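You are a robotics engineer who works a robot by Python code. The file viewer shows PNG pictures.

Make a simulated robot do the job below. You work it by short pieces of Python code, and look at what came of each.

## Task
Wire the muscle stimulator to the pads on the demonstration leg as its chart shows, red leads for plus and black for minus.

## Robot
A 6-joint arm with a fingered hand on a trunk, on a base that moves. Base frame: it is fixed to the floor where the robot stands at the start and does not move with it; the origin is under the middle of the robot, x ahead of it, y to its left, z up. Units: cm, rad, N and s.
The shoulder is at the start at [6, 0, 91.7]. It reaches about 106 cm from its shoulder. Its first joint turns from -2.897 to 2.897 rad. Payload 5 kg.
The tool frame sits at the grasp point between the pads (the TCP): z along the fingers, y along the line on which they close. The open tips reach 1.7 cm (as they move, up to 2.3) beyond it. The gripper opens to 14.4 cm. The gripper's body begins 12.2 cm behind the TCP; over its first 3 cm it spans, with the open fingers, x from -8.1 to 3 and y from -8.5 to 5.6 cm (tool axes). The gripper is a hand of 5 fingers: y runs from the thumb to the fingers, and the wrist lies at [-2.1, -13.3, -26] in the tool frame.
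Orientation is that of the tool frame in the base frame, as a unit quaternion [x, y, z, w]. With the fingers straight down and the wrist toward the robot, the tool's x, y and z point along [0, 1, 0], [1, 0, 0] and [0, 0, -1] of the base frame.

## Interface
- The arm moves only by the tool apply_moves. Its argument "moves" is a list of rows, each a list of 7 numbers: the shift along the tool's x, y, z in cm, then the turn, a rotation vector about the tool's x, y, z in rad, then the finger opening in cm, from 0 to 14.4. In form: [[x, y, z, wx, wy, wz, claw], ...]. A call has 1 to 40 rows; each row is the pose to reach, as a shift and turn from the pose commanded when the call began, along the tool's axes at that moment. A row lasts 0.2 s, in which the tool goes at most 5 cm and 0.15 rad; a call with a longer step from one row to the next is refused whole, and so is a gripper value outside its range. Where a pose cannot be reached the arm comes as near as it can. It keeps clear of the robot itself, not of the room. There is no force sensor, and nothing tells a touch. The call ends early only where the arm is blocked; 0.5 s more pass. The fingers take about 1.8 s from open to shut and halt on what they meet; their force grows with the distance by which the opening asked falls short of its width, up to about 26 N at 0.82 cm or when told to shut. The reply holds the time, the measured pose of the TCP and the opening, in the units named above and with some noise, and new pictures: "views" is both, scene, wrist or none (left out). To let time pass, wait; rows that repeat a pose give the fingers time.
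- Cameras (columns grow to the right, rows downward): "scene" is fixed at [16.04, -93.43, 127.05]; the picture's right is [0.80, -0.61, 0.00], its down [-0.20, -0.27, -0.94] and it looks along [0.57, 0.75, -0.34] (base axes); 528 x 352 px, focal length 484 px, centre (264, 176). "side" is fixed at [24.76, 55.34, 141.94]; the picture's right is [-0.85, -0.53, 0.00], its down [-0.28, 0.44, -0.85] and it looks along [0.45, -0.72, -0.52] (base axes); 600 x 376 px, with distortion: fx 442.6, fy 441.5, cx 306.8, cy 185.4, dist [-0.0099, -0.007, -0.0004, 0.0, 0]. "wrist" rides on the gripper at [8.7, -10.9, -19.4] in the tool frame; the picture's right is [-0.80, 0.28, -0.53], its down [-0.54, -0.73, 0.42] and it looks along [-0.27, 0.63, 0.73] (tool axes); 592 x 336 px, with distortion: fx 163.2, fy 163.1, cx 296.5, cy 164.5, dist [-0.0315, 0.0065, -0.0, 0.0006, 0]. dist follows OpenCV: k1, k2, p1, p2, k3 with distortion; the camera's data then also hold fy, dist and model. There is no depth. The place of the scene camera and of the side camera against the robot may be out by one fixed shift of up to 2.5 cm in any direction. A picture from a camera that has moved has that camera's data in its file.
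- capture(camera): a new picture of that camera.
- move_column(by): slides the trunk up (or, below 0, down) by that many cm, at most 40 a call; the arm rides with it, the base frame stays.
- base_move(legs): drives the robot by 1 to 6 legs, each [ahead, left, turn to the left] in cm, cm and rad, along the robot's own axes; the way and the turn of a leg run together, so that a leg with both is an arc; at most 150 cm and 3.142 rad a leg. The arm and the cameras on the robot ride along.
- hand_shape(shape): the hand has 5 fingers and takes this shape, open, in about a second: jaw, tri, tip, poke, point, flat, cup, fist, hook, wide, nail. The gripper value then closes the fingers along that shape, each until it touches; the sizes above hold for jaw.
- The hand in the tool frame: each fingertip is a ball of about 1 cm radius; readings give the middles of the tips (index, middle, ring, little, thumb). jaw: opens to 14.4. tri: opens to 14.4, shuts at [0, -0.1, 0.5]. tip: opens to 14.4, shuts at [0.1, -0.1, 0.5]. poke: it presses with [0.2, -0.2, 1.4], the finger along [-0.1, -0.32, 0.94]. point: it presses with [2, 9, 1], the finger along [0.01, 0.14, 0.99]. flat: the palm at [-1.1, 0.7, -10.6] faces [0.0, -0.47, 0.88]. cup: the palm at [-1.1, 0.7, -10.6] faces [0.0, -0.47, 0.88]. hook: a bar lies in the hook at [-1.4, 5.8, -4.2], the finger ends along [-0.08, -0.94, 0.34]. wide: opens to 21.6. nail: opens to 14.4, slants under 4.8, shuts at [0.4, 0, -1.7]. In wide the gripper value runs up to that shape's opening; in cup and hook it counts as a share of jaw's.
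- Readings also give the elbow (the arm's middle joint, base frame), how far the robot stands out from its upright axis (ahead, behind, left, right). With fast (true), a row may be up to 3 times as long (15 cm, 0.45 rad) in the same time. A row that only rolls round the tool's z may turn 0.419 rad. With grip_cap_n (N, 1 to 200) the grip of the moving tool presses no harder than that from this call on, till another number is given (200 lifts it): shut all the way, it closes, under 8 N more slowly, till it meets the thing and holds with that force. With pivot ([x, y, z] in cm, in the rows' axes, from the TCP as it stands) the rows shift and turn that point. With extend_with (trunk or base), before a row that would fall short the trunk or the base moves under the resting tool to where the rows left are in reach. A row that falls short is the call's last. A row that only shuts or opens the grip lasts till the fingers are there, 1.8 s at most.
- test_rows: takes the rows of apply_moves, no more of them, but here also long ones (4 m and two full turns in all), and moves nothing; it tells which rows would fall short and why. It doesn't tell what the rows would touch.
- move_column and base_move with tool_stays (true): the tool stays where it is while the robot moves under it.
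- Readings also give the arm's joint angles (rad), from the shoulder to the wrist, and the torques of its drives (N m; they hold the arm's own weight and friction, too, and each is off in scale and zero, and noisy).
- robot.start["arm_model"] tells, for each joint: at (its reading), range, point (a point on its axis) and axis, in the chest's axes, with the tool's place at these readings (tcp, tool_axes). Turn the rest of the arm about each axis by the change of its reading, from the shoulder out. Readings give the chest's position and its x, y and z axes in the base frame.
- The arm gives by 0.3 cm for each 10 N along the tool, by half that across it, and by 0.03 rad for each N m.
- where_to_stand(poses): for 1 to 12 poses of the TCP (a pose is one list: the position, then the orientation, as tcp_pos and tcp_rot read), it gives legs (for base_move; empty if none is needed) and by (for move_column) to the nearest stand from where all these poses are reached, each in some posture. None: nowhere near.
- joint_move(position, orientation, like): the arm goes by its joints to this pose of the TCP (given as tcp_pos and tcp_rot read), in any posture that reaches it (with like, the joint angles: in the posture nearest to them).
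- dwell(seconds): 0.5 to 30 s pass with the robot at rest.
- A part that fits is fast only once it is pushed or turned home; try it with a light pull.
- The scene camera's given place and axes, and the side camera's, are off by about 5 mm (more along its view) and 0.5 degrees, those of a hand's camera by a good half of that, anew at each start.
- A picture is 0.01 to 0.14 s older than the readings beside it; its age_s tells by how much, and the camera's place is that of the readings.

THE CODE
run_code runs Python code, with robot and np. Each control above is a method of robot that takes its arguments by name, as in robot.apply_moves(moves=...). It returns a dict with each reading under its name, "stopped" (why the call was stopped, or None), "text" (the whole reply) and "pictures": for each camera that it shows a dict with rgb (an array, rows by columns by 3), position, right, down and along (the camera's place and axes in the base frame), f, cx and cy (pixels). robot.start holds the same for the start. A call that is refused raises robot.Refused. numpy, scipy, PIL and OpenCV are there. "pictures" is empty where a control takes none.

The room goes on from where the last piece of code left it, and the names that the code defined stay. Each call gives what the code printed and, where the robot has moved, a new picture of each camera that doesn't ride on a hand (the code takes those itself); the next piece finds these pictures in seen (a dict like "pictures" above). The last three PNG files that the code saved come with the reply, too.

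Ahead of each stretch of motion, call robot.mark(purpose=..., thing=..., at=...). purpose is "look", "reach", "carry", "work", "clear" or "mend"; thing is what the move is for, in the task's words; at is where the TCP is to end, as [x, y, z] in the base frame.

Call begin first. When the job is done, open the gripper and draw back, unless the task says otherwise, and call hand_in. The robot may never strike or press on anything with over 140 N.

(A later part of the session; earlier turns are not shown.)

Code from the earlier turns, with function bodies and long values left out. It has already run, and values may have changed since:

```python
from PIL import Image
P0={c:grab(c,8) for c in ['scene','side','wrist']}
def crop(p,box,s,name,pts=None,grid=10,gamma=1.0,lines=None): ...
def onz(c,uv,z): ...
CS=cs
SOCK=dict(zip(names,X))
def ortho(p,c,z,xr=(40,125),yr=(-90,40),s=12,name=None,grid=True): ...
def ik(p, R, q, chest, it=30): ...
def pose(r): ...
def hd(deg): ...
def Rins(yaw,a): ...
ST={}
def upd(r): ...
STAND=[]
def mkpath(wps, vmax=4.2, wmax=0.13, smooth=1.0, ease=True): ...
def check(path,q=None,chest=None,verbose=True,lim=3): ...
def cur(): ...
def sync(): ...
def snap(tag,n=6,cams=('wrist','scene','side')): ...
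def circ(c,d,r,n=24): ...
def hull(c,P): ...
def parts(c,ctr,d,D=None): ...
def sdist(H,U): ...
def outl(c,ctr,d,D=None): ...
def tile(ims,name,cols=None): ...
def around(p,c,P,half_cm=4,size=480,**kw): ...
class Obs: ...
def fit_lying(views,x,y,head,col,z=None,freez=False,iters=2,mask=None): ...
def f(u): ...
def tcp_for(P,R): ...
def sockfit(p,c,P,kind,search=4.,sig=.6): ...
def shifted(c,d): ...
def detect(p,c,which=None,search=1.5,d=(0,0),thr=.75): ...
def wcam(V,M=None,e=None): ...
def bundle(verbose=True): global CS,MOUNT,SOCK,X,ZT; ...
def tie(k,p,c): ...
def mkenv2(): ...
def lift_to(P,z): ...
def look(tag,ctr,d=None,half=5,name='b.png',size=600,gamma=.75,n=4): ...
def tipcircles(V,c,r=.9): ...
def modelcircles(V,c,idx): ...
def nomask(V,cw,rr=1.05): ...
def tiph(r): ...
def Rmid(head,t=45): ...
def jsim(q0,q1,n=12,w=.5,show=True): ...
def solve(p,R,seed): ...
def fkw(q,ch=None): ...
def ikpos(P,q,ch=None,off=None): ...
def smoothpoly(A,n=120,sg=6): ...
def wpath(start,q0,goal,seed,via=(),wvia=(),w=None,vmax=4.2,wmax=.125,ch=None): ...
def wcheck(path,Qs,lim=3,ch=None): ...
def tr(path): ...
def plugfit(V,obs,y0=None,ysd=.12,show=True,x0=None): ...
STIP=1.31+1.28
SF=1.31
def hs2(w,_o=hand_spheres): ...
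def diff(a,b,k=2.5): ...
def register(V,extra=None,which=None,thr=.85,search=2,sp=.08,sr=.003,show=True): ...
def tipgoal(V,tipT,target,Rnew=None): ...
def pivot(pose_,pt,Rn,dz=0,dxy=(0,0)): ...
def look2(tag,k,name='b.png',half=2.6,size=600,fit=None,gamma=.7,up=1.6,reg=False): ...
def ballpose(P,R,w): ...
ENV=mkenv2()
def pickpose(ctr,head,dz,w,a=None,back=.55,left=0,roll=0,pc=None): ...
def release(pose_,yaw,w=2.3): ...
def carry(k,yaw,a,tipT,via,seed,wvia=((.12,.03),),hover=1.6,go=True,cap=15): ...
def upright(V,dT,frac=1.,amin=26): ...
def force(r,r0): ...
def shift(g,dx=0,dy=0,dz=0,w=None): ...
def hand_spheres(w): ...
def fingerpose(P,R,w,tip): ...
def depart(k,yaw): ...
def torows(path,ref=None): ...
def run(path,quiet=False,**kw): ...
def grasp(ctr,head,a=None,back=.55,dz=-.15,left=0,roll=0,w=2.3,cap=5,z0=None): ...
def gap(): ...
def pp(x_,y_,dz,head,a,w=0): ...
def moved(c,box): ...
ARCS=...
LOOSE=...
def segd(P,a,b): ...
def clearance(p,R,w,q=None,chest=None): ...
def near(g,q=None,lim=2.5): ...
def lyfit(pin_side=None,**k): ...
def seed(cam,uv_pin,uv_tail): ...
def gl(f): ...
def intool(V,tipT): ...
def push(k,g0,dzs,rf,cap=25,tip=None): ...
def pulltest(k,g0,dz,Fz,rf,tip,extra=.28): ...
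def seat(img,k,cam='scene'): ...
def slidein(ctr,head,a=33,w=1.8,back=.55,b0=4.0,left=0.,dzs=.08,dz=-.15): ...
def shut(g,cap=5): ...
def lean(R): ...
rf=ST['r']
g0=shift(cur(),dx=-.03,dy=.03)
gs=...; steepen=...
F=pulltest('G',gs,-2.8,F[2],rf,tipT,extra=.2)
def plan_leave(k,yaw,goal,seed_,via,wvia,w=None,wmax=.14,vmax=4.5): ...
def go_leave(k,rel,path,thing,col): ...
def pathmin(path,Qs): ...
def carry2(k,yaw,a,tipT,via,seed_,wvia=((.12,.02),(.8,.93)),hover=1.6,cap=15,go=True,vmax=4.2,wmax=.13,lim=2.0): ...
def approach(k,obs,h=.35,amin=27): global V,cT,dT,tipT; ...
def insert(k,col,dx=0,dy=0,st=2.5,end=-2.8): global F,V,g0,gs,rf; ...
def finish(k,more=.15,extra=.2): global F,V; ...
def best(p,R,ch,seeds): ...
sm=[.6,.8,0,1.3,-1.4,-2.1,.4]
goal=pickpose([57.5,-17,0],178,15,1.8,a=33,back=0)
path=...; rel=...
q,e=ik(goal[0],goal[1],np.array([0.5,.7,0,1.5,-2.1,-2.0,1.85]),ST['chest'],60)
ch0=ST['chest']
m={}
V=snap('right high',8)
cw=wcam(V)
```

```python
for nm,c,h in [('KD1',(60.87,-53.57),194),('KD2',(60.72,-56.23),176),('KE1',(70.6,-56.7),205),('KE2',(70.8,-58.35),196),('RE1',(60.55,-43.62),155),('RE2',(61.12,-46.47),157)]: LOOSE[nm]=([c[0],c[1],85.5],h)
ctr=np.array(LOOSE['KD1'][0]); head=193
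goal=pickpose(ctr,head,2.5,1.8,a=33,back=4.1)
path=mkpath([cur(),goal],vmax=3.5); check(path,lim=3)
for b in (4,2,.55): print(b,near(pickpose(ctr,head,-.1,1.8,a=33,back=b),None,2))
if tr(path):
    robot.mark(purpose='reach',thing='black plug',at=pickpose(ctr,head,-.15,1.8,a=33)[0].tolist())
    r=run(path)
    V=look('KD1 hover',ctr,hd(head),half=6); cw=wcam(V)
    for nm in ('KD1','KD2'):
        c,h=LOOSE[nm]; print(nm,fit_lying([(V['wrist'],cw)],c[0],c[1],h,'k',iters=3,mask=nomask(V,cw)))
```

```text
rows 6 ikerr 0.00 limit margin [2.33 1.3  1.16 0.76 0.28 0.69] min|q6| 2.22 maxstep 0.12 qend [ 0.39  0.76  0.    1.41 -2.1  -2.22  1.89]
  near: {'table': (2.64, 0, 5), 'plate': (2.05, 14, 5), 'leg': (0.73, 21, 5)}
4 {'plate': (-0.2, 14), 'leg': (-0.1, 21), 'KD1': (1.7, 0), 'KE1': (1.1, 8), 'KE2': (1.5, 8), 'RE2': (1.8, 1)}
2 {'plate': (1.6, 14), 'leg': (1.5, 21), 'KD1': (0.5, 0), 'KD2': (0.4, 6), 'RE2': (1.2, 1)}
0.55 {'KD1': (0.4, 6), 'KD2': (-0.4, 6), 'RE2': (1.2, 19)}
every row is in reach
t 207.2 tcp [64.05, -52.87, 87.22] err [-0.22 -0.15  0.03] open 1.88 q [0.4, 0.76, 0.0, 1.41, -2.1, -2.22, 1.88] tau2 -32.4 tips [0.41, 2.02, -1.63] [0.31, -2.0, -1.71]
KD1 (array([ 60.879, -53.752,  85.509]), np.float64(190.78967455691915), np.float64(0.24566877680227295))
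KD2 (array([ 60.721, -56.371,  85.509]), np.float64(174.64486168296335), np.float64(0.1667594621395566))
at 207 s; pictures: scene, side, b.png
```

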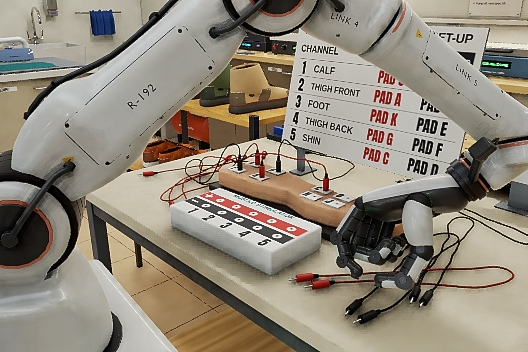

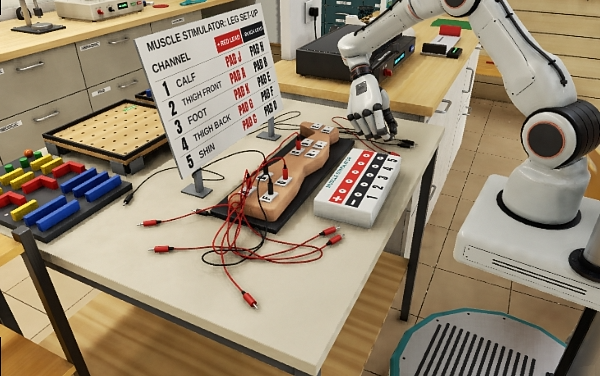

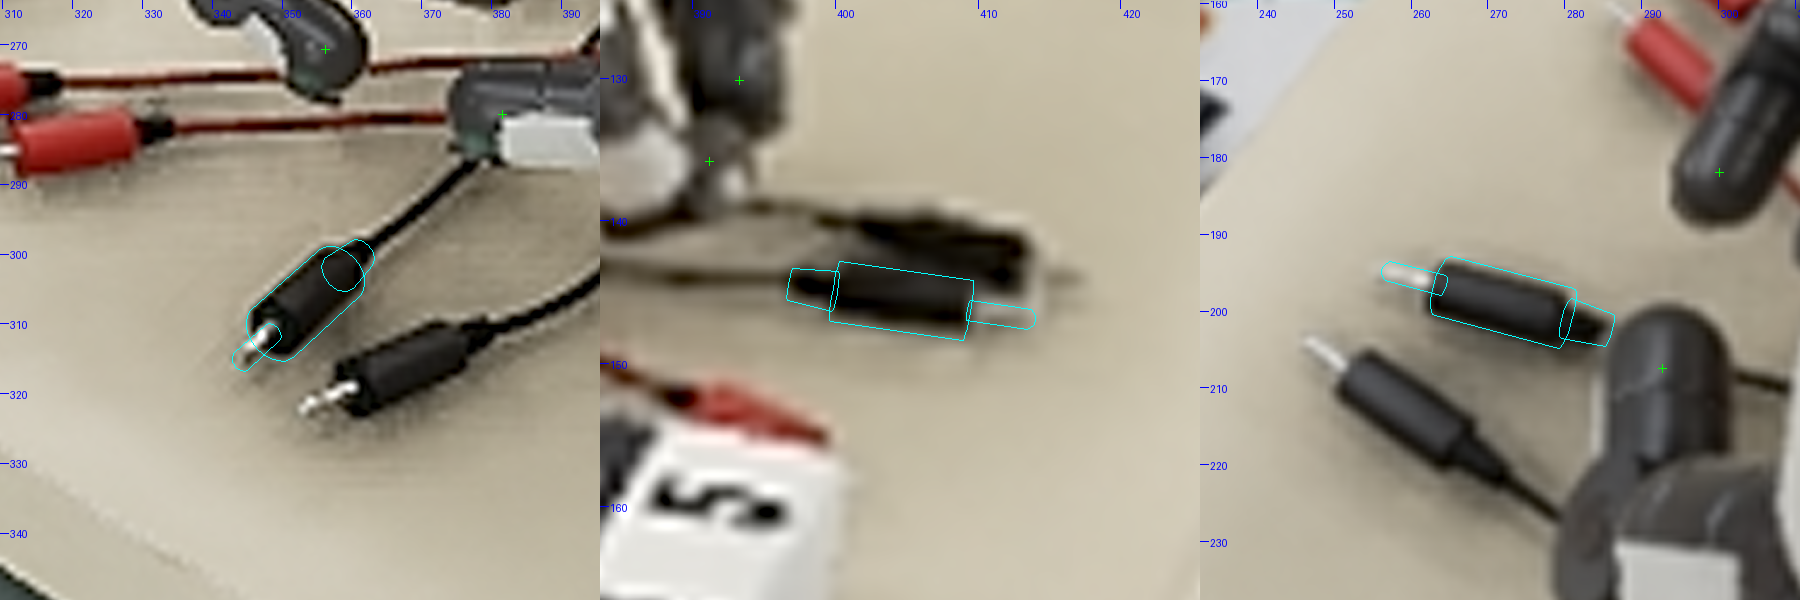

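```python
def hard(rows,lim=.8):
    m={}
    for g in rows:
        for k,v in clearance(g[0],g[1],g[2],ST['q'],ST['chest']).items():
            if k!='table' and (k in ENV or k.startswith('plug')): m[k]=min(m.get(k,99),v[0])
    bad={k:round(v,1) for k,v in m.items() if v<lim}
    if bad: print('TOO NEAR',bad)
    return not bad
def slidein(ctr,head,a=33,w=1.8,back=.55,b0=4.0,left=0.,dzs=.05,dz=-.18,lim=.6):
    rf=ST['r']; off=(ST['p']-ST['cp'])*.5; off[2]=0
    P=lambda b,z:shift(pickpose(ctr,head,z,w,a=a,back=b,left=left),-off[0],-off[1])
    z0=ST['cp'][2]-P(b0,0)[0][2]; n=max(1,int(round((b0-back)/1.1)))
    rows=[P(b0+z*.25,z) for z in (3.2,1.6) if z<z0-.4]+[P(b0,.65),P(b0-.3,dzs+.08)]+[P(b,dzs) for b in np.linspace(b0-.3,back+.35,n+1)[1:]]+[P(back+.05,dzs-.1),P(back,dz)]
    if not hard(rows,lim): return None
    r=run(rows,quiet=True); print('in',tiph(r),'F',force(r,rf).round(1),r['fingertips'][0],r['fingertips'][4]); ST['rf']=rf
    return rows[-1]
def lift(G,thing,k,zs=(.7,1.5,2.3,3.2,4.2)):
    robot.mark(purpose='carry',thing=thing,at=(SOCK[k]+[0,0,4]).tolist())
    r=run([shift(G,dz=z) for z in zs],grip_cap_n=8); print('gap',gap())
ctr=np.array([60.88,-53.68,85.5]); head=192
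g=slidein(ctr,head,b0=2.5,back=.6)
if g is not None:
    V=snap('KD1 in',4); cw=wcam(V)
    tile([around(V['wrist'],cw,ctr,5,600,lines=outl(cw,ctr,hd(head)),gamma=.75),around(V['scene'],CS['scene'],ctr,5,600,gamma=.75)],'b.png')
```

```text
in [86.229 86.272] F [ 1.7 -0.9  4. ] [0.41, 2.02, -1.63] [0.38, -2.04, -1.72]
at 210 s; pictures: scene, side, b.png
```

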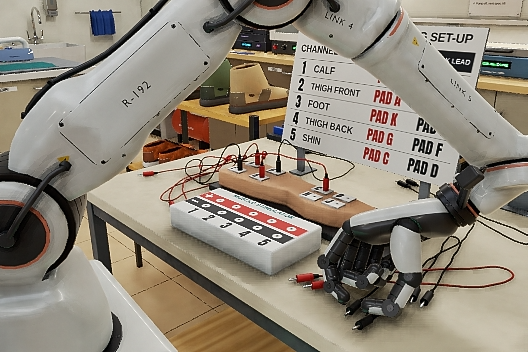

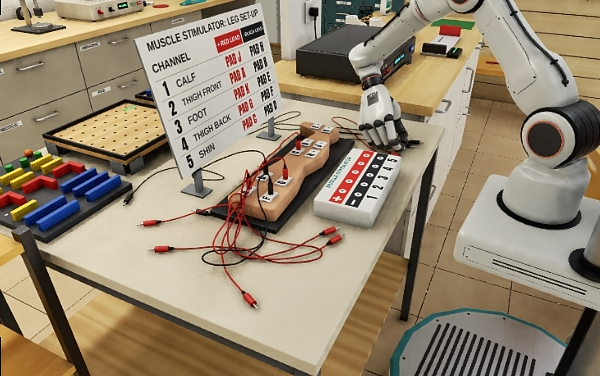

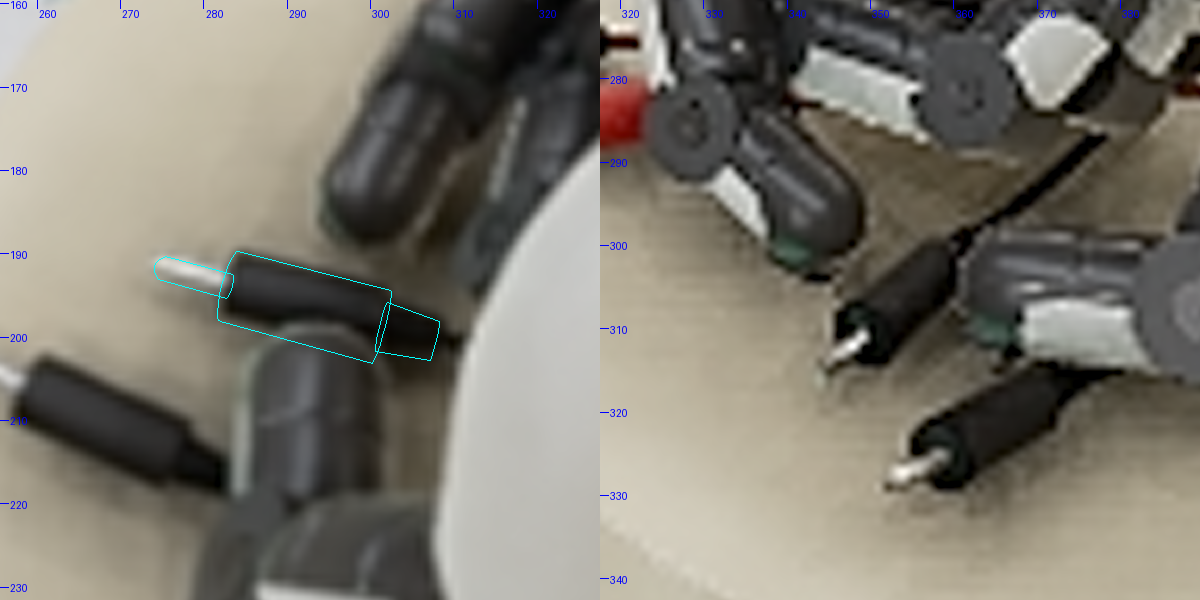

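```python
G=shut(g)
if 2.45<gap()<3.0:
    lift(G,'black plug to pad H','H')
    LOOSE.pop('KD1'); LOOSE['KD2']=([59.4,-56.8,85.5],180)
    cT=np.array([.58,-.15,-.82]); dT=np.array([np.cos(.52),0,np.sin(.52)]); tipT=cT+STIP*dT
    viaH=[(.12,(59.5,-50,95)),(.4,(58.5,-36,98.5)),(.62,(62,-26,99.5)),(.88,(73.5,-28,97.5))]
    if gap()>2.4: r=carry2('H',42,30,tipT,viaH,[0.3,.4,0,2.0,-1.45,-1.65,-0.02],wvia=((.1,.02),(.85,.95)),go=False)
    V=look('KD1 lifted',ctr+[0,0,4.2],hd(head),half=4)
```

```text
shut [86.1   86.209] F [ 2.6 -1.2  3.4] gap 2.88 [ 0.39  1.33 -1.48] [ 0.35 -1.55 -1.65] 0.63
t 212.2 tcp [60.84, -53.55, 88.88] err [-0.14 -0.    0.17] open 0.32 q [0.43, 0.66, 0.0, 1.53, -2.14, -2.19, 1.84] tau2 -30.1 tips [0.51, 1.09, -1.61] [0.31, -1.55, -1.65]
gap 2.64
rows 17 margin [2.44 1.44 0.46 0.73 0.67 1.17] q6 [-2.19 -1.68] qend [ 0.31  0.37  0.    2.01 -1.48 -1.68  0.04]
  near: {'leg': (3.79, 0, 16), 'plugC': (2.98, 6, 16), 'arcC': (3.28, 6, 16)}
at depth {'leg': (0.6, 0)}
at 213 s; pictures: scene, side, b.png
```

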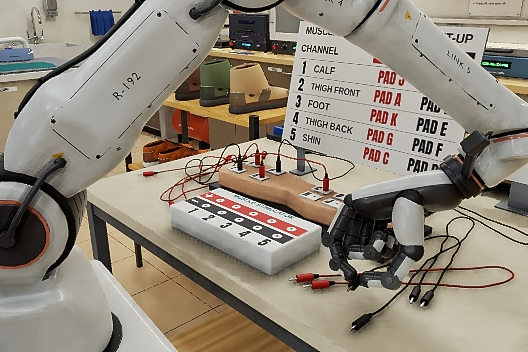

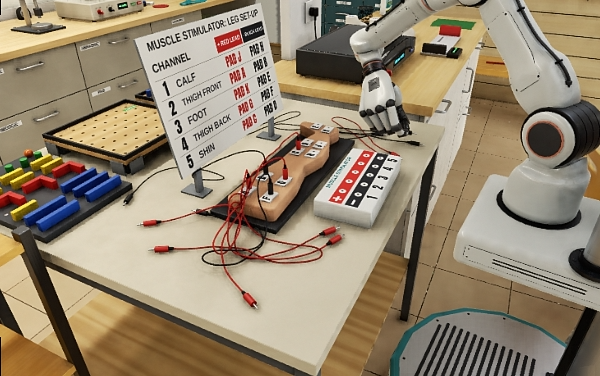

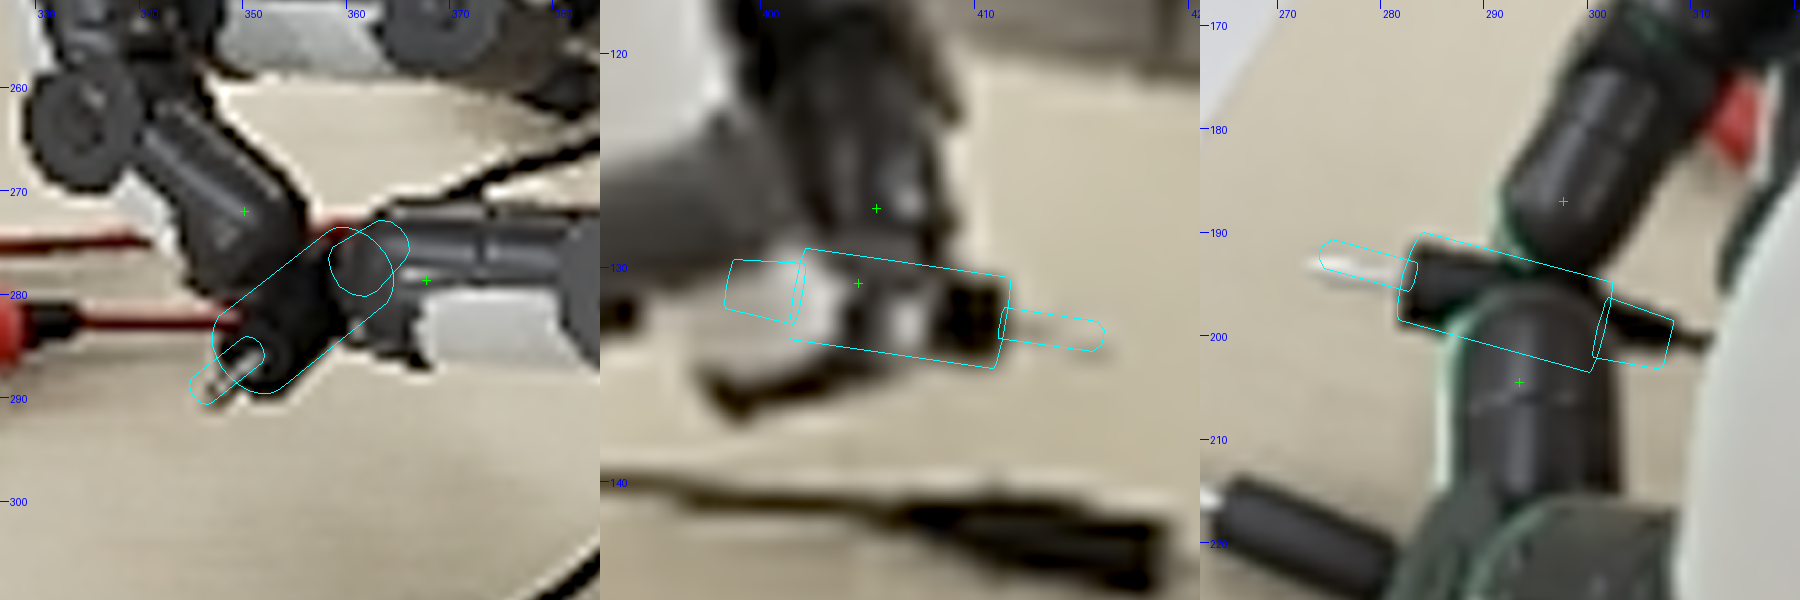

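```python
r=carry2('H',42,30,tipT,viaH,[0.3,.4,0,2.0,-1.45,-1.65,-0.02],wvia=((.1,.02),(.85,.95)))
if r: print(gap()); V=look2('H hover','H',fit=(cT,dT),up=1.9,half=3,reg=True)
```

```text
rows 17 margin [2.44 1.44 0.46 0.73 0.67 1.17] q6 [-2.19 -1.68] qend [ 0.31  0.37  0.    2.01 -1.48 -1.68  0.04]
  near: {'leg': (3.79, 0, 16), 'plugC': (2.98, 6, 16), 'arcC': (3.28, 6, 16)}
at depth {'leg': (0.6, 0)}
every row is in reach
t 216.5 tcp [76.51, -28.03, 94.7] err [-0.18 -0.13 -0.02] open 0.21 q [0.31, 0.36, 0.0, 2.02, -1.48, -1.68, 0.03] tau2 -24.8 tips [0.53, 1.0, -1.54] [0.3, -1.52, -1.75]
2.52
e [ 0.011  0.198 -0.047  0.    -0.001 -0.002] {'R1': [0.1, -0.2], 'R2': [-0.0, 0.1], 'R3': [0.0, 0.0], 'R4': [0.0, 0.0], 'R5': [0.0, 0.1], 'B1': [-0.0, 0.2], 'B2': [-0.0, -0.0], 'B3': [-0.1, -0.0], 'B4': [-0.1, -0.0], 'B5': [0.0, -0.1], 'D': [-0.1, 0.1], 'J': [0.1, -0.3]}
tip - socket by last fit [-0.155  0.065  1.533]
at 217 s; pictures: scene, side, b.png
```

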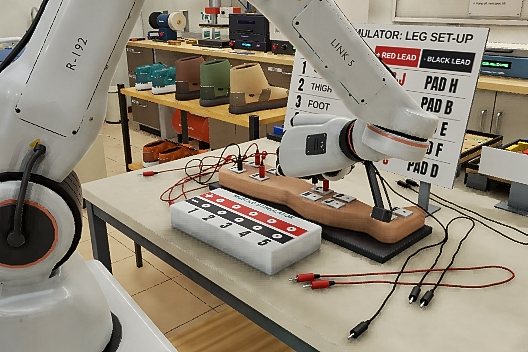

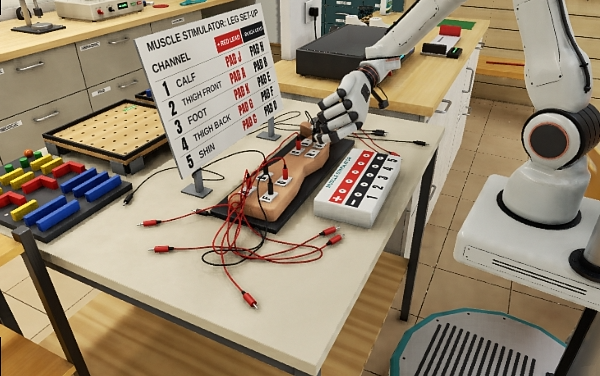

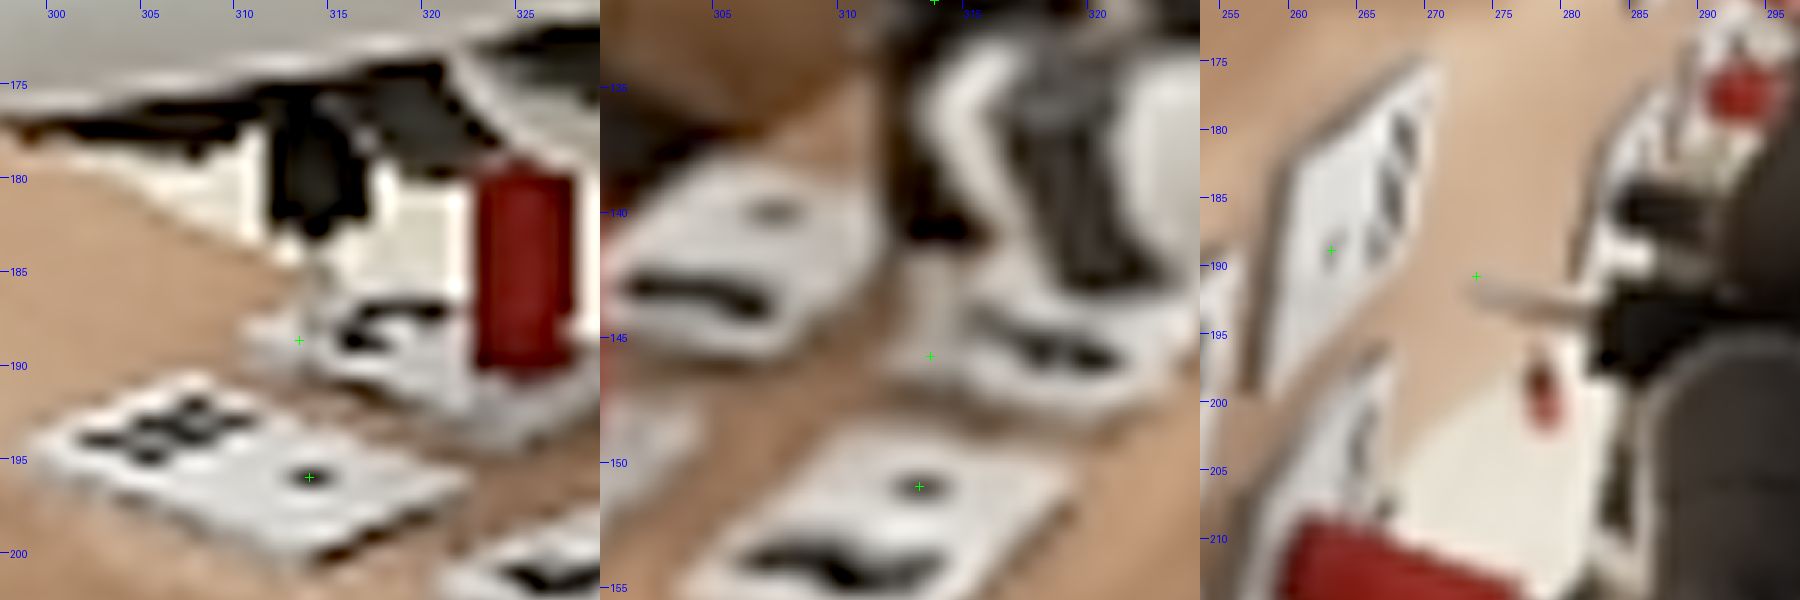

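```python
approach('H',[('wrist',STIP,(273.1,191.7),.5),('wrist',SF,(282.2,194),.6),('scene',STIP,(314.2,188.8),.7),('scene',SF,(314.4,182.4),.4),('side',STIP,(313.8,145.8),.8),('side',SF,(314.2,140.7),.6)])
```

```text
centre [ 0.627 -0.266 -0.9  ] a 30.8 side -1.3 tip tool [ 2.852 -0.323  0.425] res [-0.1 -0.1  0.5 -0.   0.   0.   0.2  0.1 -0.   0.6  0.  -0.4 -0.4  0.3] 
  world tip [ 75.962 -28.778  91.968] dir [ 0.029 -0.007 -1.   ]
hand lean 30.9, roll 1.4
{'leg': (1.0, 0), 'plugC': (2.4, 6)}
t 217.9 tcp [76.62, -27.83, 93.61] err [-0.22 -0.01  0.09] open 0.29 q [0.3, 0.39, 0.0, 2.0, -1.48, -1.68, 0.04] tau2 -25.1 tips [0.49, 1.0, -1.63] [0.3, -1.52, -1.75]
e [ 0.063  0.053 -0.121  0.002 -0.     0.002] {'R1': [0.0, 0.1], 'R2': [0.1, -0.1], 'R3': [-0.0, 0.2], 'R4': [0.0, 0.0], 'R5': [-0.0, 0.2], 'B1': [-0.0, -0.1], 'B2': [-0.1, 0.0], 'B3': [0.0, -0.0], 'B4': [-0.1, -0.0], 'B5': [0.0, -0.1], 'J': [-0.1, -0.1]}
tip - socket by last fit [ 0.008 -0.015  0.378]
at 218 s; pictures: scene, side, b.png
```

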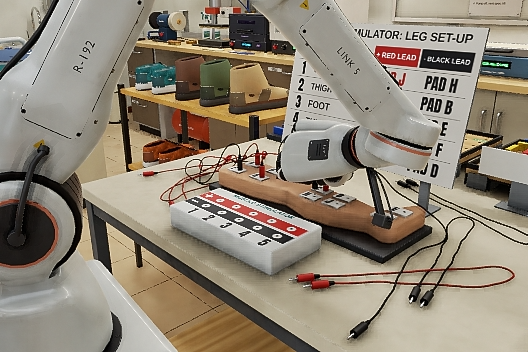

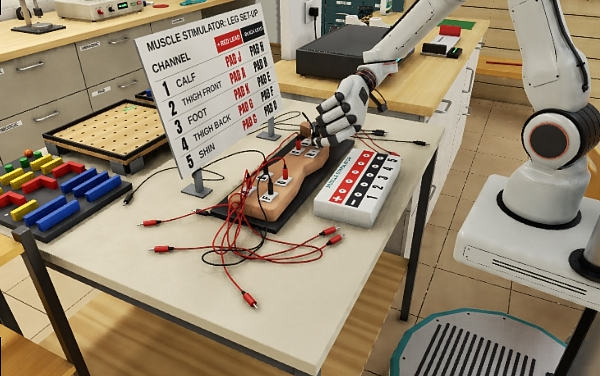

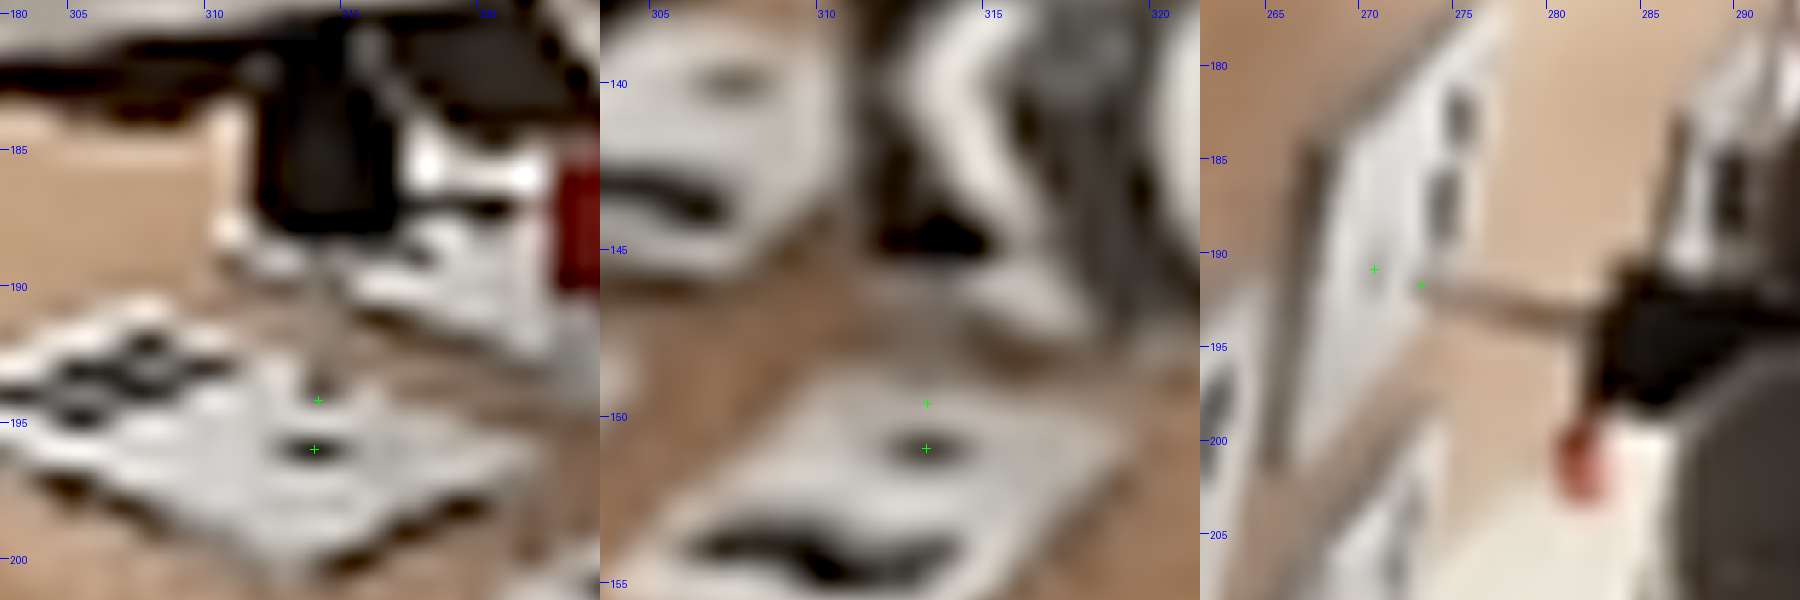

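```python
def insert_all(k,col,dx=0,dy=0,st=1.5,end=-2.8,Fgoal=19.5,extra=.24):
    global rf,g0,gs,F,V
    rf=ST['r']; g0=shift(cur(),dx=dx,dy=dy); gs=steepen(g0,st,cT)
    robot.mark(purpose='work',thing=col+' plug into '+k,at=shift(g0,dz=-1.7)[0].tolist())
    F=push(k,g0,(-.3,-.6,-.95),rf,tip=tipT); ST['dz']=-.95
    if F[2]>=7: V=look2(k+' stuck',k,up=1.0,half=2.2); return False
    F=push(k,gs,(-1.4,-1.9,(end-1.9)/2,end),rf,tip=tipT); ST['dz']=end
    if F[2]<Fgoal-2:
        ST['dz']=end-min(.35,(Fgoal-F[2])/18); F=push(k,gs,(ST['dz'],),rf,tip=tipT)
    V=look2(k+' in',k,up=1.0,half=2.2,name='a.png')
    p,R=pose(ST['r'])
    if (p+R@tipT-SOCK[k])[2]>-1.35 or F[2]<15: print('not home yet?'); return False
    pulltest(k,gs,ST['dz'],F[2],rf,tipT,extra=extra)
    V=look2(k+' pull',k,up=1.0,half=2.2)
    a=Image.open('a.png'); b=Image.open('b.png'); tile([a.resize((1200,400)),b.resize((1200,400))],'b.png',cols=1); import os; os.remove('a.png')
    return True
insert_all('H','black',dx=-.02,dy=.02)
```

```text
dz -0.95 F [-0.3  0.6  4.3] tip-sock [-0.05 -0.02 -0.37] tiph-sock [2.54 2.91] gap 2.53
dz -2.80 F [-0.3  0.1 17.9] tip-sock [ 0.05 -0.19 -1.67] tiph-sock [1.32 1.84] gap 2.58
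pull F [ 0.8 -2.4 -8.7] tip-sock [ 0.04 -0.09 -1.51] gap 2.44
at 221 s; pictures: scene, side, b.png
```

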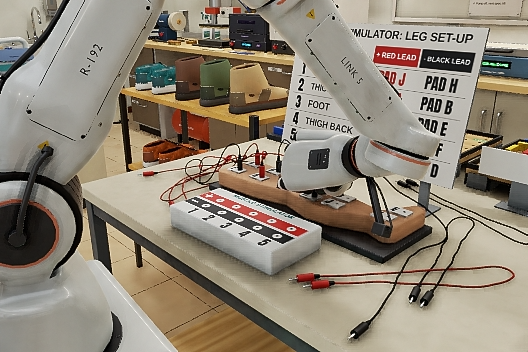

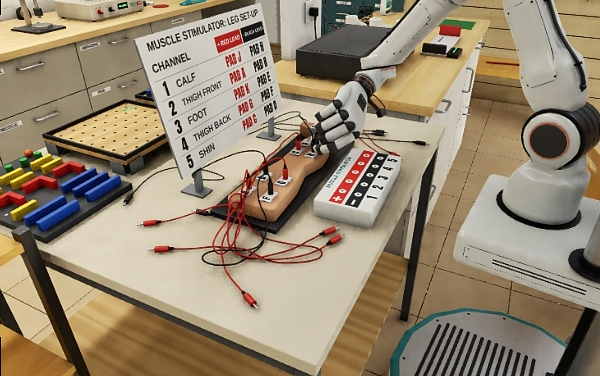

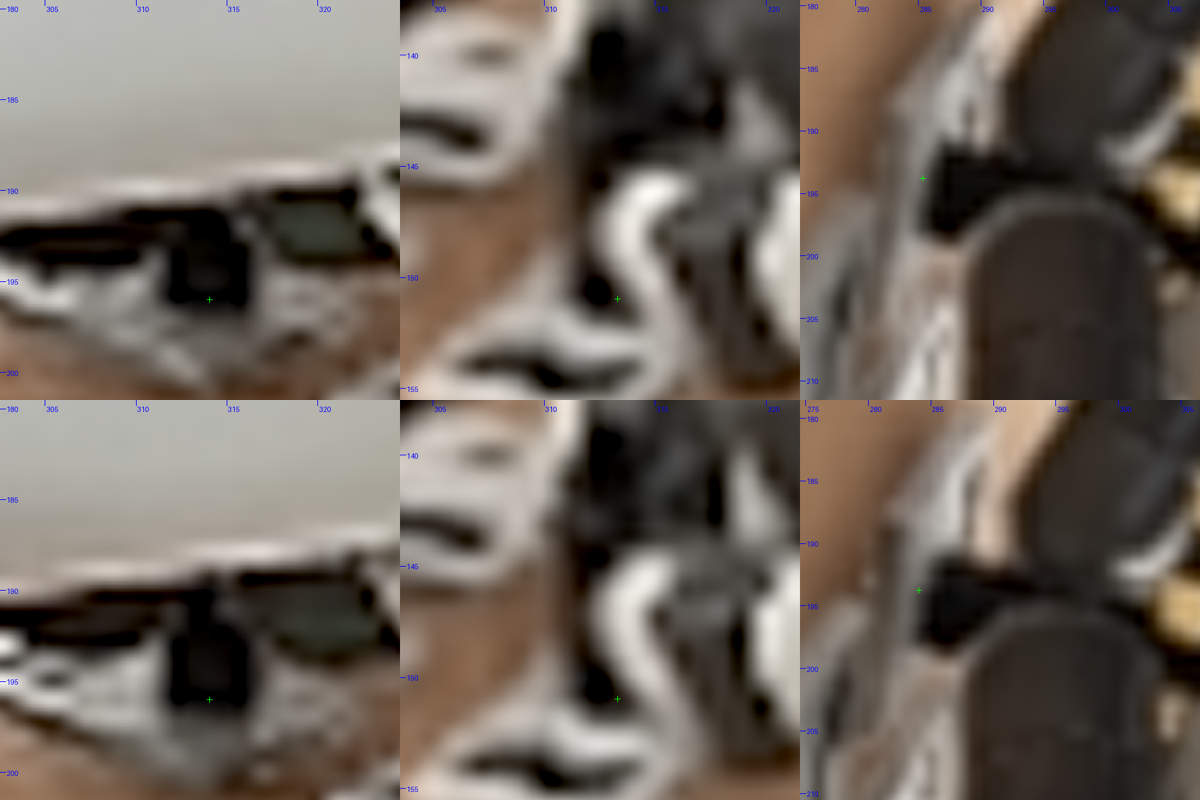

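```python
STAND.append('H'); ARCS['H']=[(76.04,-28.7,94),(77,-30,96.5),(80,-34,96.5),(85,-41,94),(88,-47,88)]
ctr=np.array([70.8,-58.35,85.5]); head=197
for b in (4,3,.55): print(b,near(pickpose(ctr,head,-.1,1.8,a=33,back=b,left=.6),None,2.5))
goal=pickpose(ctr,head,2.5,1.8,a=33,back=4.1,left=.6)
rel,path=plan_leave('H',42,goal,[0.39,1.04,0,0.97,-1.92,-2.52,2.09],via=[(.15,(71.5,-32,99.5)),(.5,(68,-48,101)),(.85,(72,-57.5,94))],wvia=((.12,.02),(.88,.97)))
print(len(path))
```

```text
4 {'KE1': (0.9, 0), 'KE2': (1.4, 0)}
3 {'KE1': (-0.1, 0), 'KE2': (0.6, 0)}
0.55 {'KE1': (-0.9, 0), 'KE2': (-0.1, 0)}
Traceback (most recent call last):
  File "code134", line 6, in <module>
    rel,path=plan_leave('H',42,goal,[0.39,1.04,0,0.97,-1.92,-2.52,2.09],via=[(.15,(71.5,-32,99.5)),(.5,(68,-48,101)),(.85,(72,-57.5,94))],wvia=((.12,.02),(.88,.97)))
             ~~~~~~~~~~^^^^^^^^^^^^^^^^^^^^^^^^^^^^^^^^^^^^^^^^^^^^^^^^^^^^^^^^^^^^^^^^^^^^^^^^^^^^^^^^^^^^^^^^^^^^^^^^^^^^^^^^^^^^^^^^^^^^^^^^^^^^^^^^^^^^^^^^^^^^^^
  File "code117", line 5, in plan_leave
    path,Qs=wpath(rel[-1],q0,goal,np.array(seed_),via=via,wvia=wvia,w=w,wmax=wmax,vmax=vmax); wcheck(path,Qs,3.5)
            ~~~~~^^^^^^^^^^^^^^^^^^^^^^^^^^^^^^^^^^^^^^^^^^^^^^^^^^^^^^^^^^^^^^^^^^^^^^^^^^^
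AssertionError: (np.float64(0.0001356352578458184), np.float64(0.15725330093733775), array([ 0.386,  1.154,  0.   ,  0.699, -1.346, -3.142,  2.686]))
at 221 s; pictures: none, as the robot has not moved
```

```python
for bz in (104.7,110,116):
    ch=(np.array([*ST['chest'][0][:2],bz]),ST['chest'][1])
    print(bz)
    for b,z,a in ((4.1,2.5,33),(3.6,2,30),(3.5,0,33),(3.5,0,30),(.55,0,33),(.55,4,33)):
        g=pickpose(ctr,head,z,1.8,a=a,back=b,left=.6); print('  ',b,z,a,best(g[0],g[1],ch,[[0.39,1.04,0,0.97,-1.92,-2.52,2.09]]))
    for k,yaw in [('D',42),('J',42),('R1',42),('B1',42),('B5',42)]:
        Ri=Rins(yaw,29); print('  ',k,best(SOCK[k]-Ri@tipT,Ri,ch,[sm]))
```

```text
104.7
   4.1 2.5 33 []
   3.6 2 30 [[0.4, 1.1, 0.0, 0.79, -1.73, -2.73, 2.25]]
   3.5 0 33 [[0.39, 1.17, 0.0, 0.73, -1.67, -2.82, 2.35]]
   3.5 0 30 [[0.4, 1.12, 0.0, 0.81, -1.81, -2.65, 2.16]]
   0.55 0 33 [[0.42, 1.06, 0.0, 0.93, -1.9, -2.59, 2.11]]
   0.55 4 33 [[0.42, 1.01, 0.0, 0.92, -1.76, -2.75, 2.25]]
   D [[0.36, 0.52, 0.0, 1.83, -1.48, -1.75, 0.07]]
   J [[0.4, 0.45, 0.0, 1.94, -1.49, -1.76, 0.02]]
   R1 [[0.1, 0.07, 0.0, 2.53, -1.35, -1.44, -0.25]]
   B1 [[0.13, -0.02, 0.0, 2.63, -1.36, -1.46, -0.26]]
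   B5 [[0.63, 0.2, 0.0, 2.35, -1.63, -1.81, -0.17]]
110
   4.1 2.5 33 [[0.39, 1.23, 0.0, 0.68, -1.71, -2.77, 2.31]]
   3.6 2 30 [[0.4, 1.17, 0.0, 0.8, -1.89, -2.55, 2.08]]
   3.5 0 33 [[0.39, 1.25, 0.0, 0.72, -1.84, -2.63, 2.17]]
   3.5 0 30 [[0.4, 1.19, 0.0, 0.8, -1.94, -2.49, 2.02]]
   0.55 0 33 [[0.42, 1.14, 0.0, 0.92, -2.02, -2.44, 1.98]]
   0.55 4 33 [[0.42, 1.08, 0.0, 0.93, -1.94, -2.55, 2.07]]
   D [[0.36, 0.62, 0.0, 1.83, -1.49, -1.7, -0.05]]
   J [[0.4, 0.56, 0.0, 1.94, -1.51, -1.7, -0.11]]
   R1 [[0.1, 0.24, 0.0, 2.53, -1.29, -1.41, -0.44]]
   B1 [[0.13, 0.18, 0.0, 2.63, -1.31, -1.42, -0.48]]
   B5 [[0.63, 0.35, 0.0, 2.35, -1.67, -1.7, -0.34]]
116
   4.1 2.5 33 [[0.39, 1.34, 0.0, 0.63, -1.86, -2.61, 2.16]]
   3.6 2 30 [[0.4, 1.27, 0.0, 0.76, -2.0, -2.42, 1.96]]
   3.5 0 33 [[0.39, 1.36, 0.0, 0.65, -1.94, -2.52, 2.07]]
   3.5 0 30 [[0.4, 1.3, 0.0, 0.75, -2.02, -2.39, 1.93]]
   0.55 0 33 [[0.42, 1.25, 0.0, 0.87, -2.1, -2.33, 1.89]]
   0.55 4 33 [[0.42, 1.18, 0.0, 0.9, -2.05, -2.4, 1.95]]
   D [[0.36, 0.74, 0.0, 1.8, -1.5, -1.64, -0.17]]
   J [[0.4, 0.69, 0.0, 1.91, -1.52, -1.63, -0.23]]
   R1 [[0.1, 0.45, 0.0, 2.49, -1.23, -1.39, -0.64]]
   B1 [[0.13, 0.42, 0.0, 2.59, -1.23, -1.39, -0.7]]
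   B5 [[0.63, 0.52, 0.0, 2.32, -1.69, -1.59, -0.51]]
at 221 s; pictures: none, as the robot has not moved
```

```python
rel=[ST['neutral']]+release(ST['neutral'],42)
robot.mark(purpose='clear',thing='black plug in pad H',at=(rel[-1][0]+[0,0,7]).tolist())
r=run(rel,quiet=True); print(gap())
if gap()>3.5:
    r=robot.move_column(by=7); upd(r); sync(); print(ST['chest'],ST['p'],ST['cp'])
V=snap('after H',6); cw=wcam(V)
tile([crop(V['scene'],(280,140,500,345),4.5,None,gamma=.85,grid=20),crop(V['side'],(260,85,420,175),6,None,gamma=.85,grid=20)],'a.png')
crop(V['wrist'],(100,60,400,336),4,'b.png',gamma=.8,grid=20)
```

```text
4.38
(array([ 18.38, -37.92, 111.64]), np.float64(0.00039999997866666876)) [ 75.37 -29.17  99.73] [ 75.37 -29.17  99.73]
at 225 s; pictures: scene, side, a.png, b.png
```

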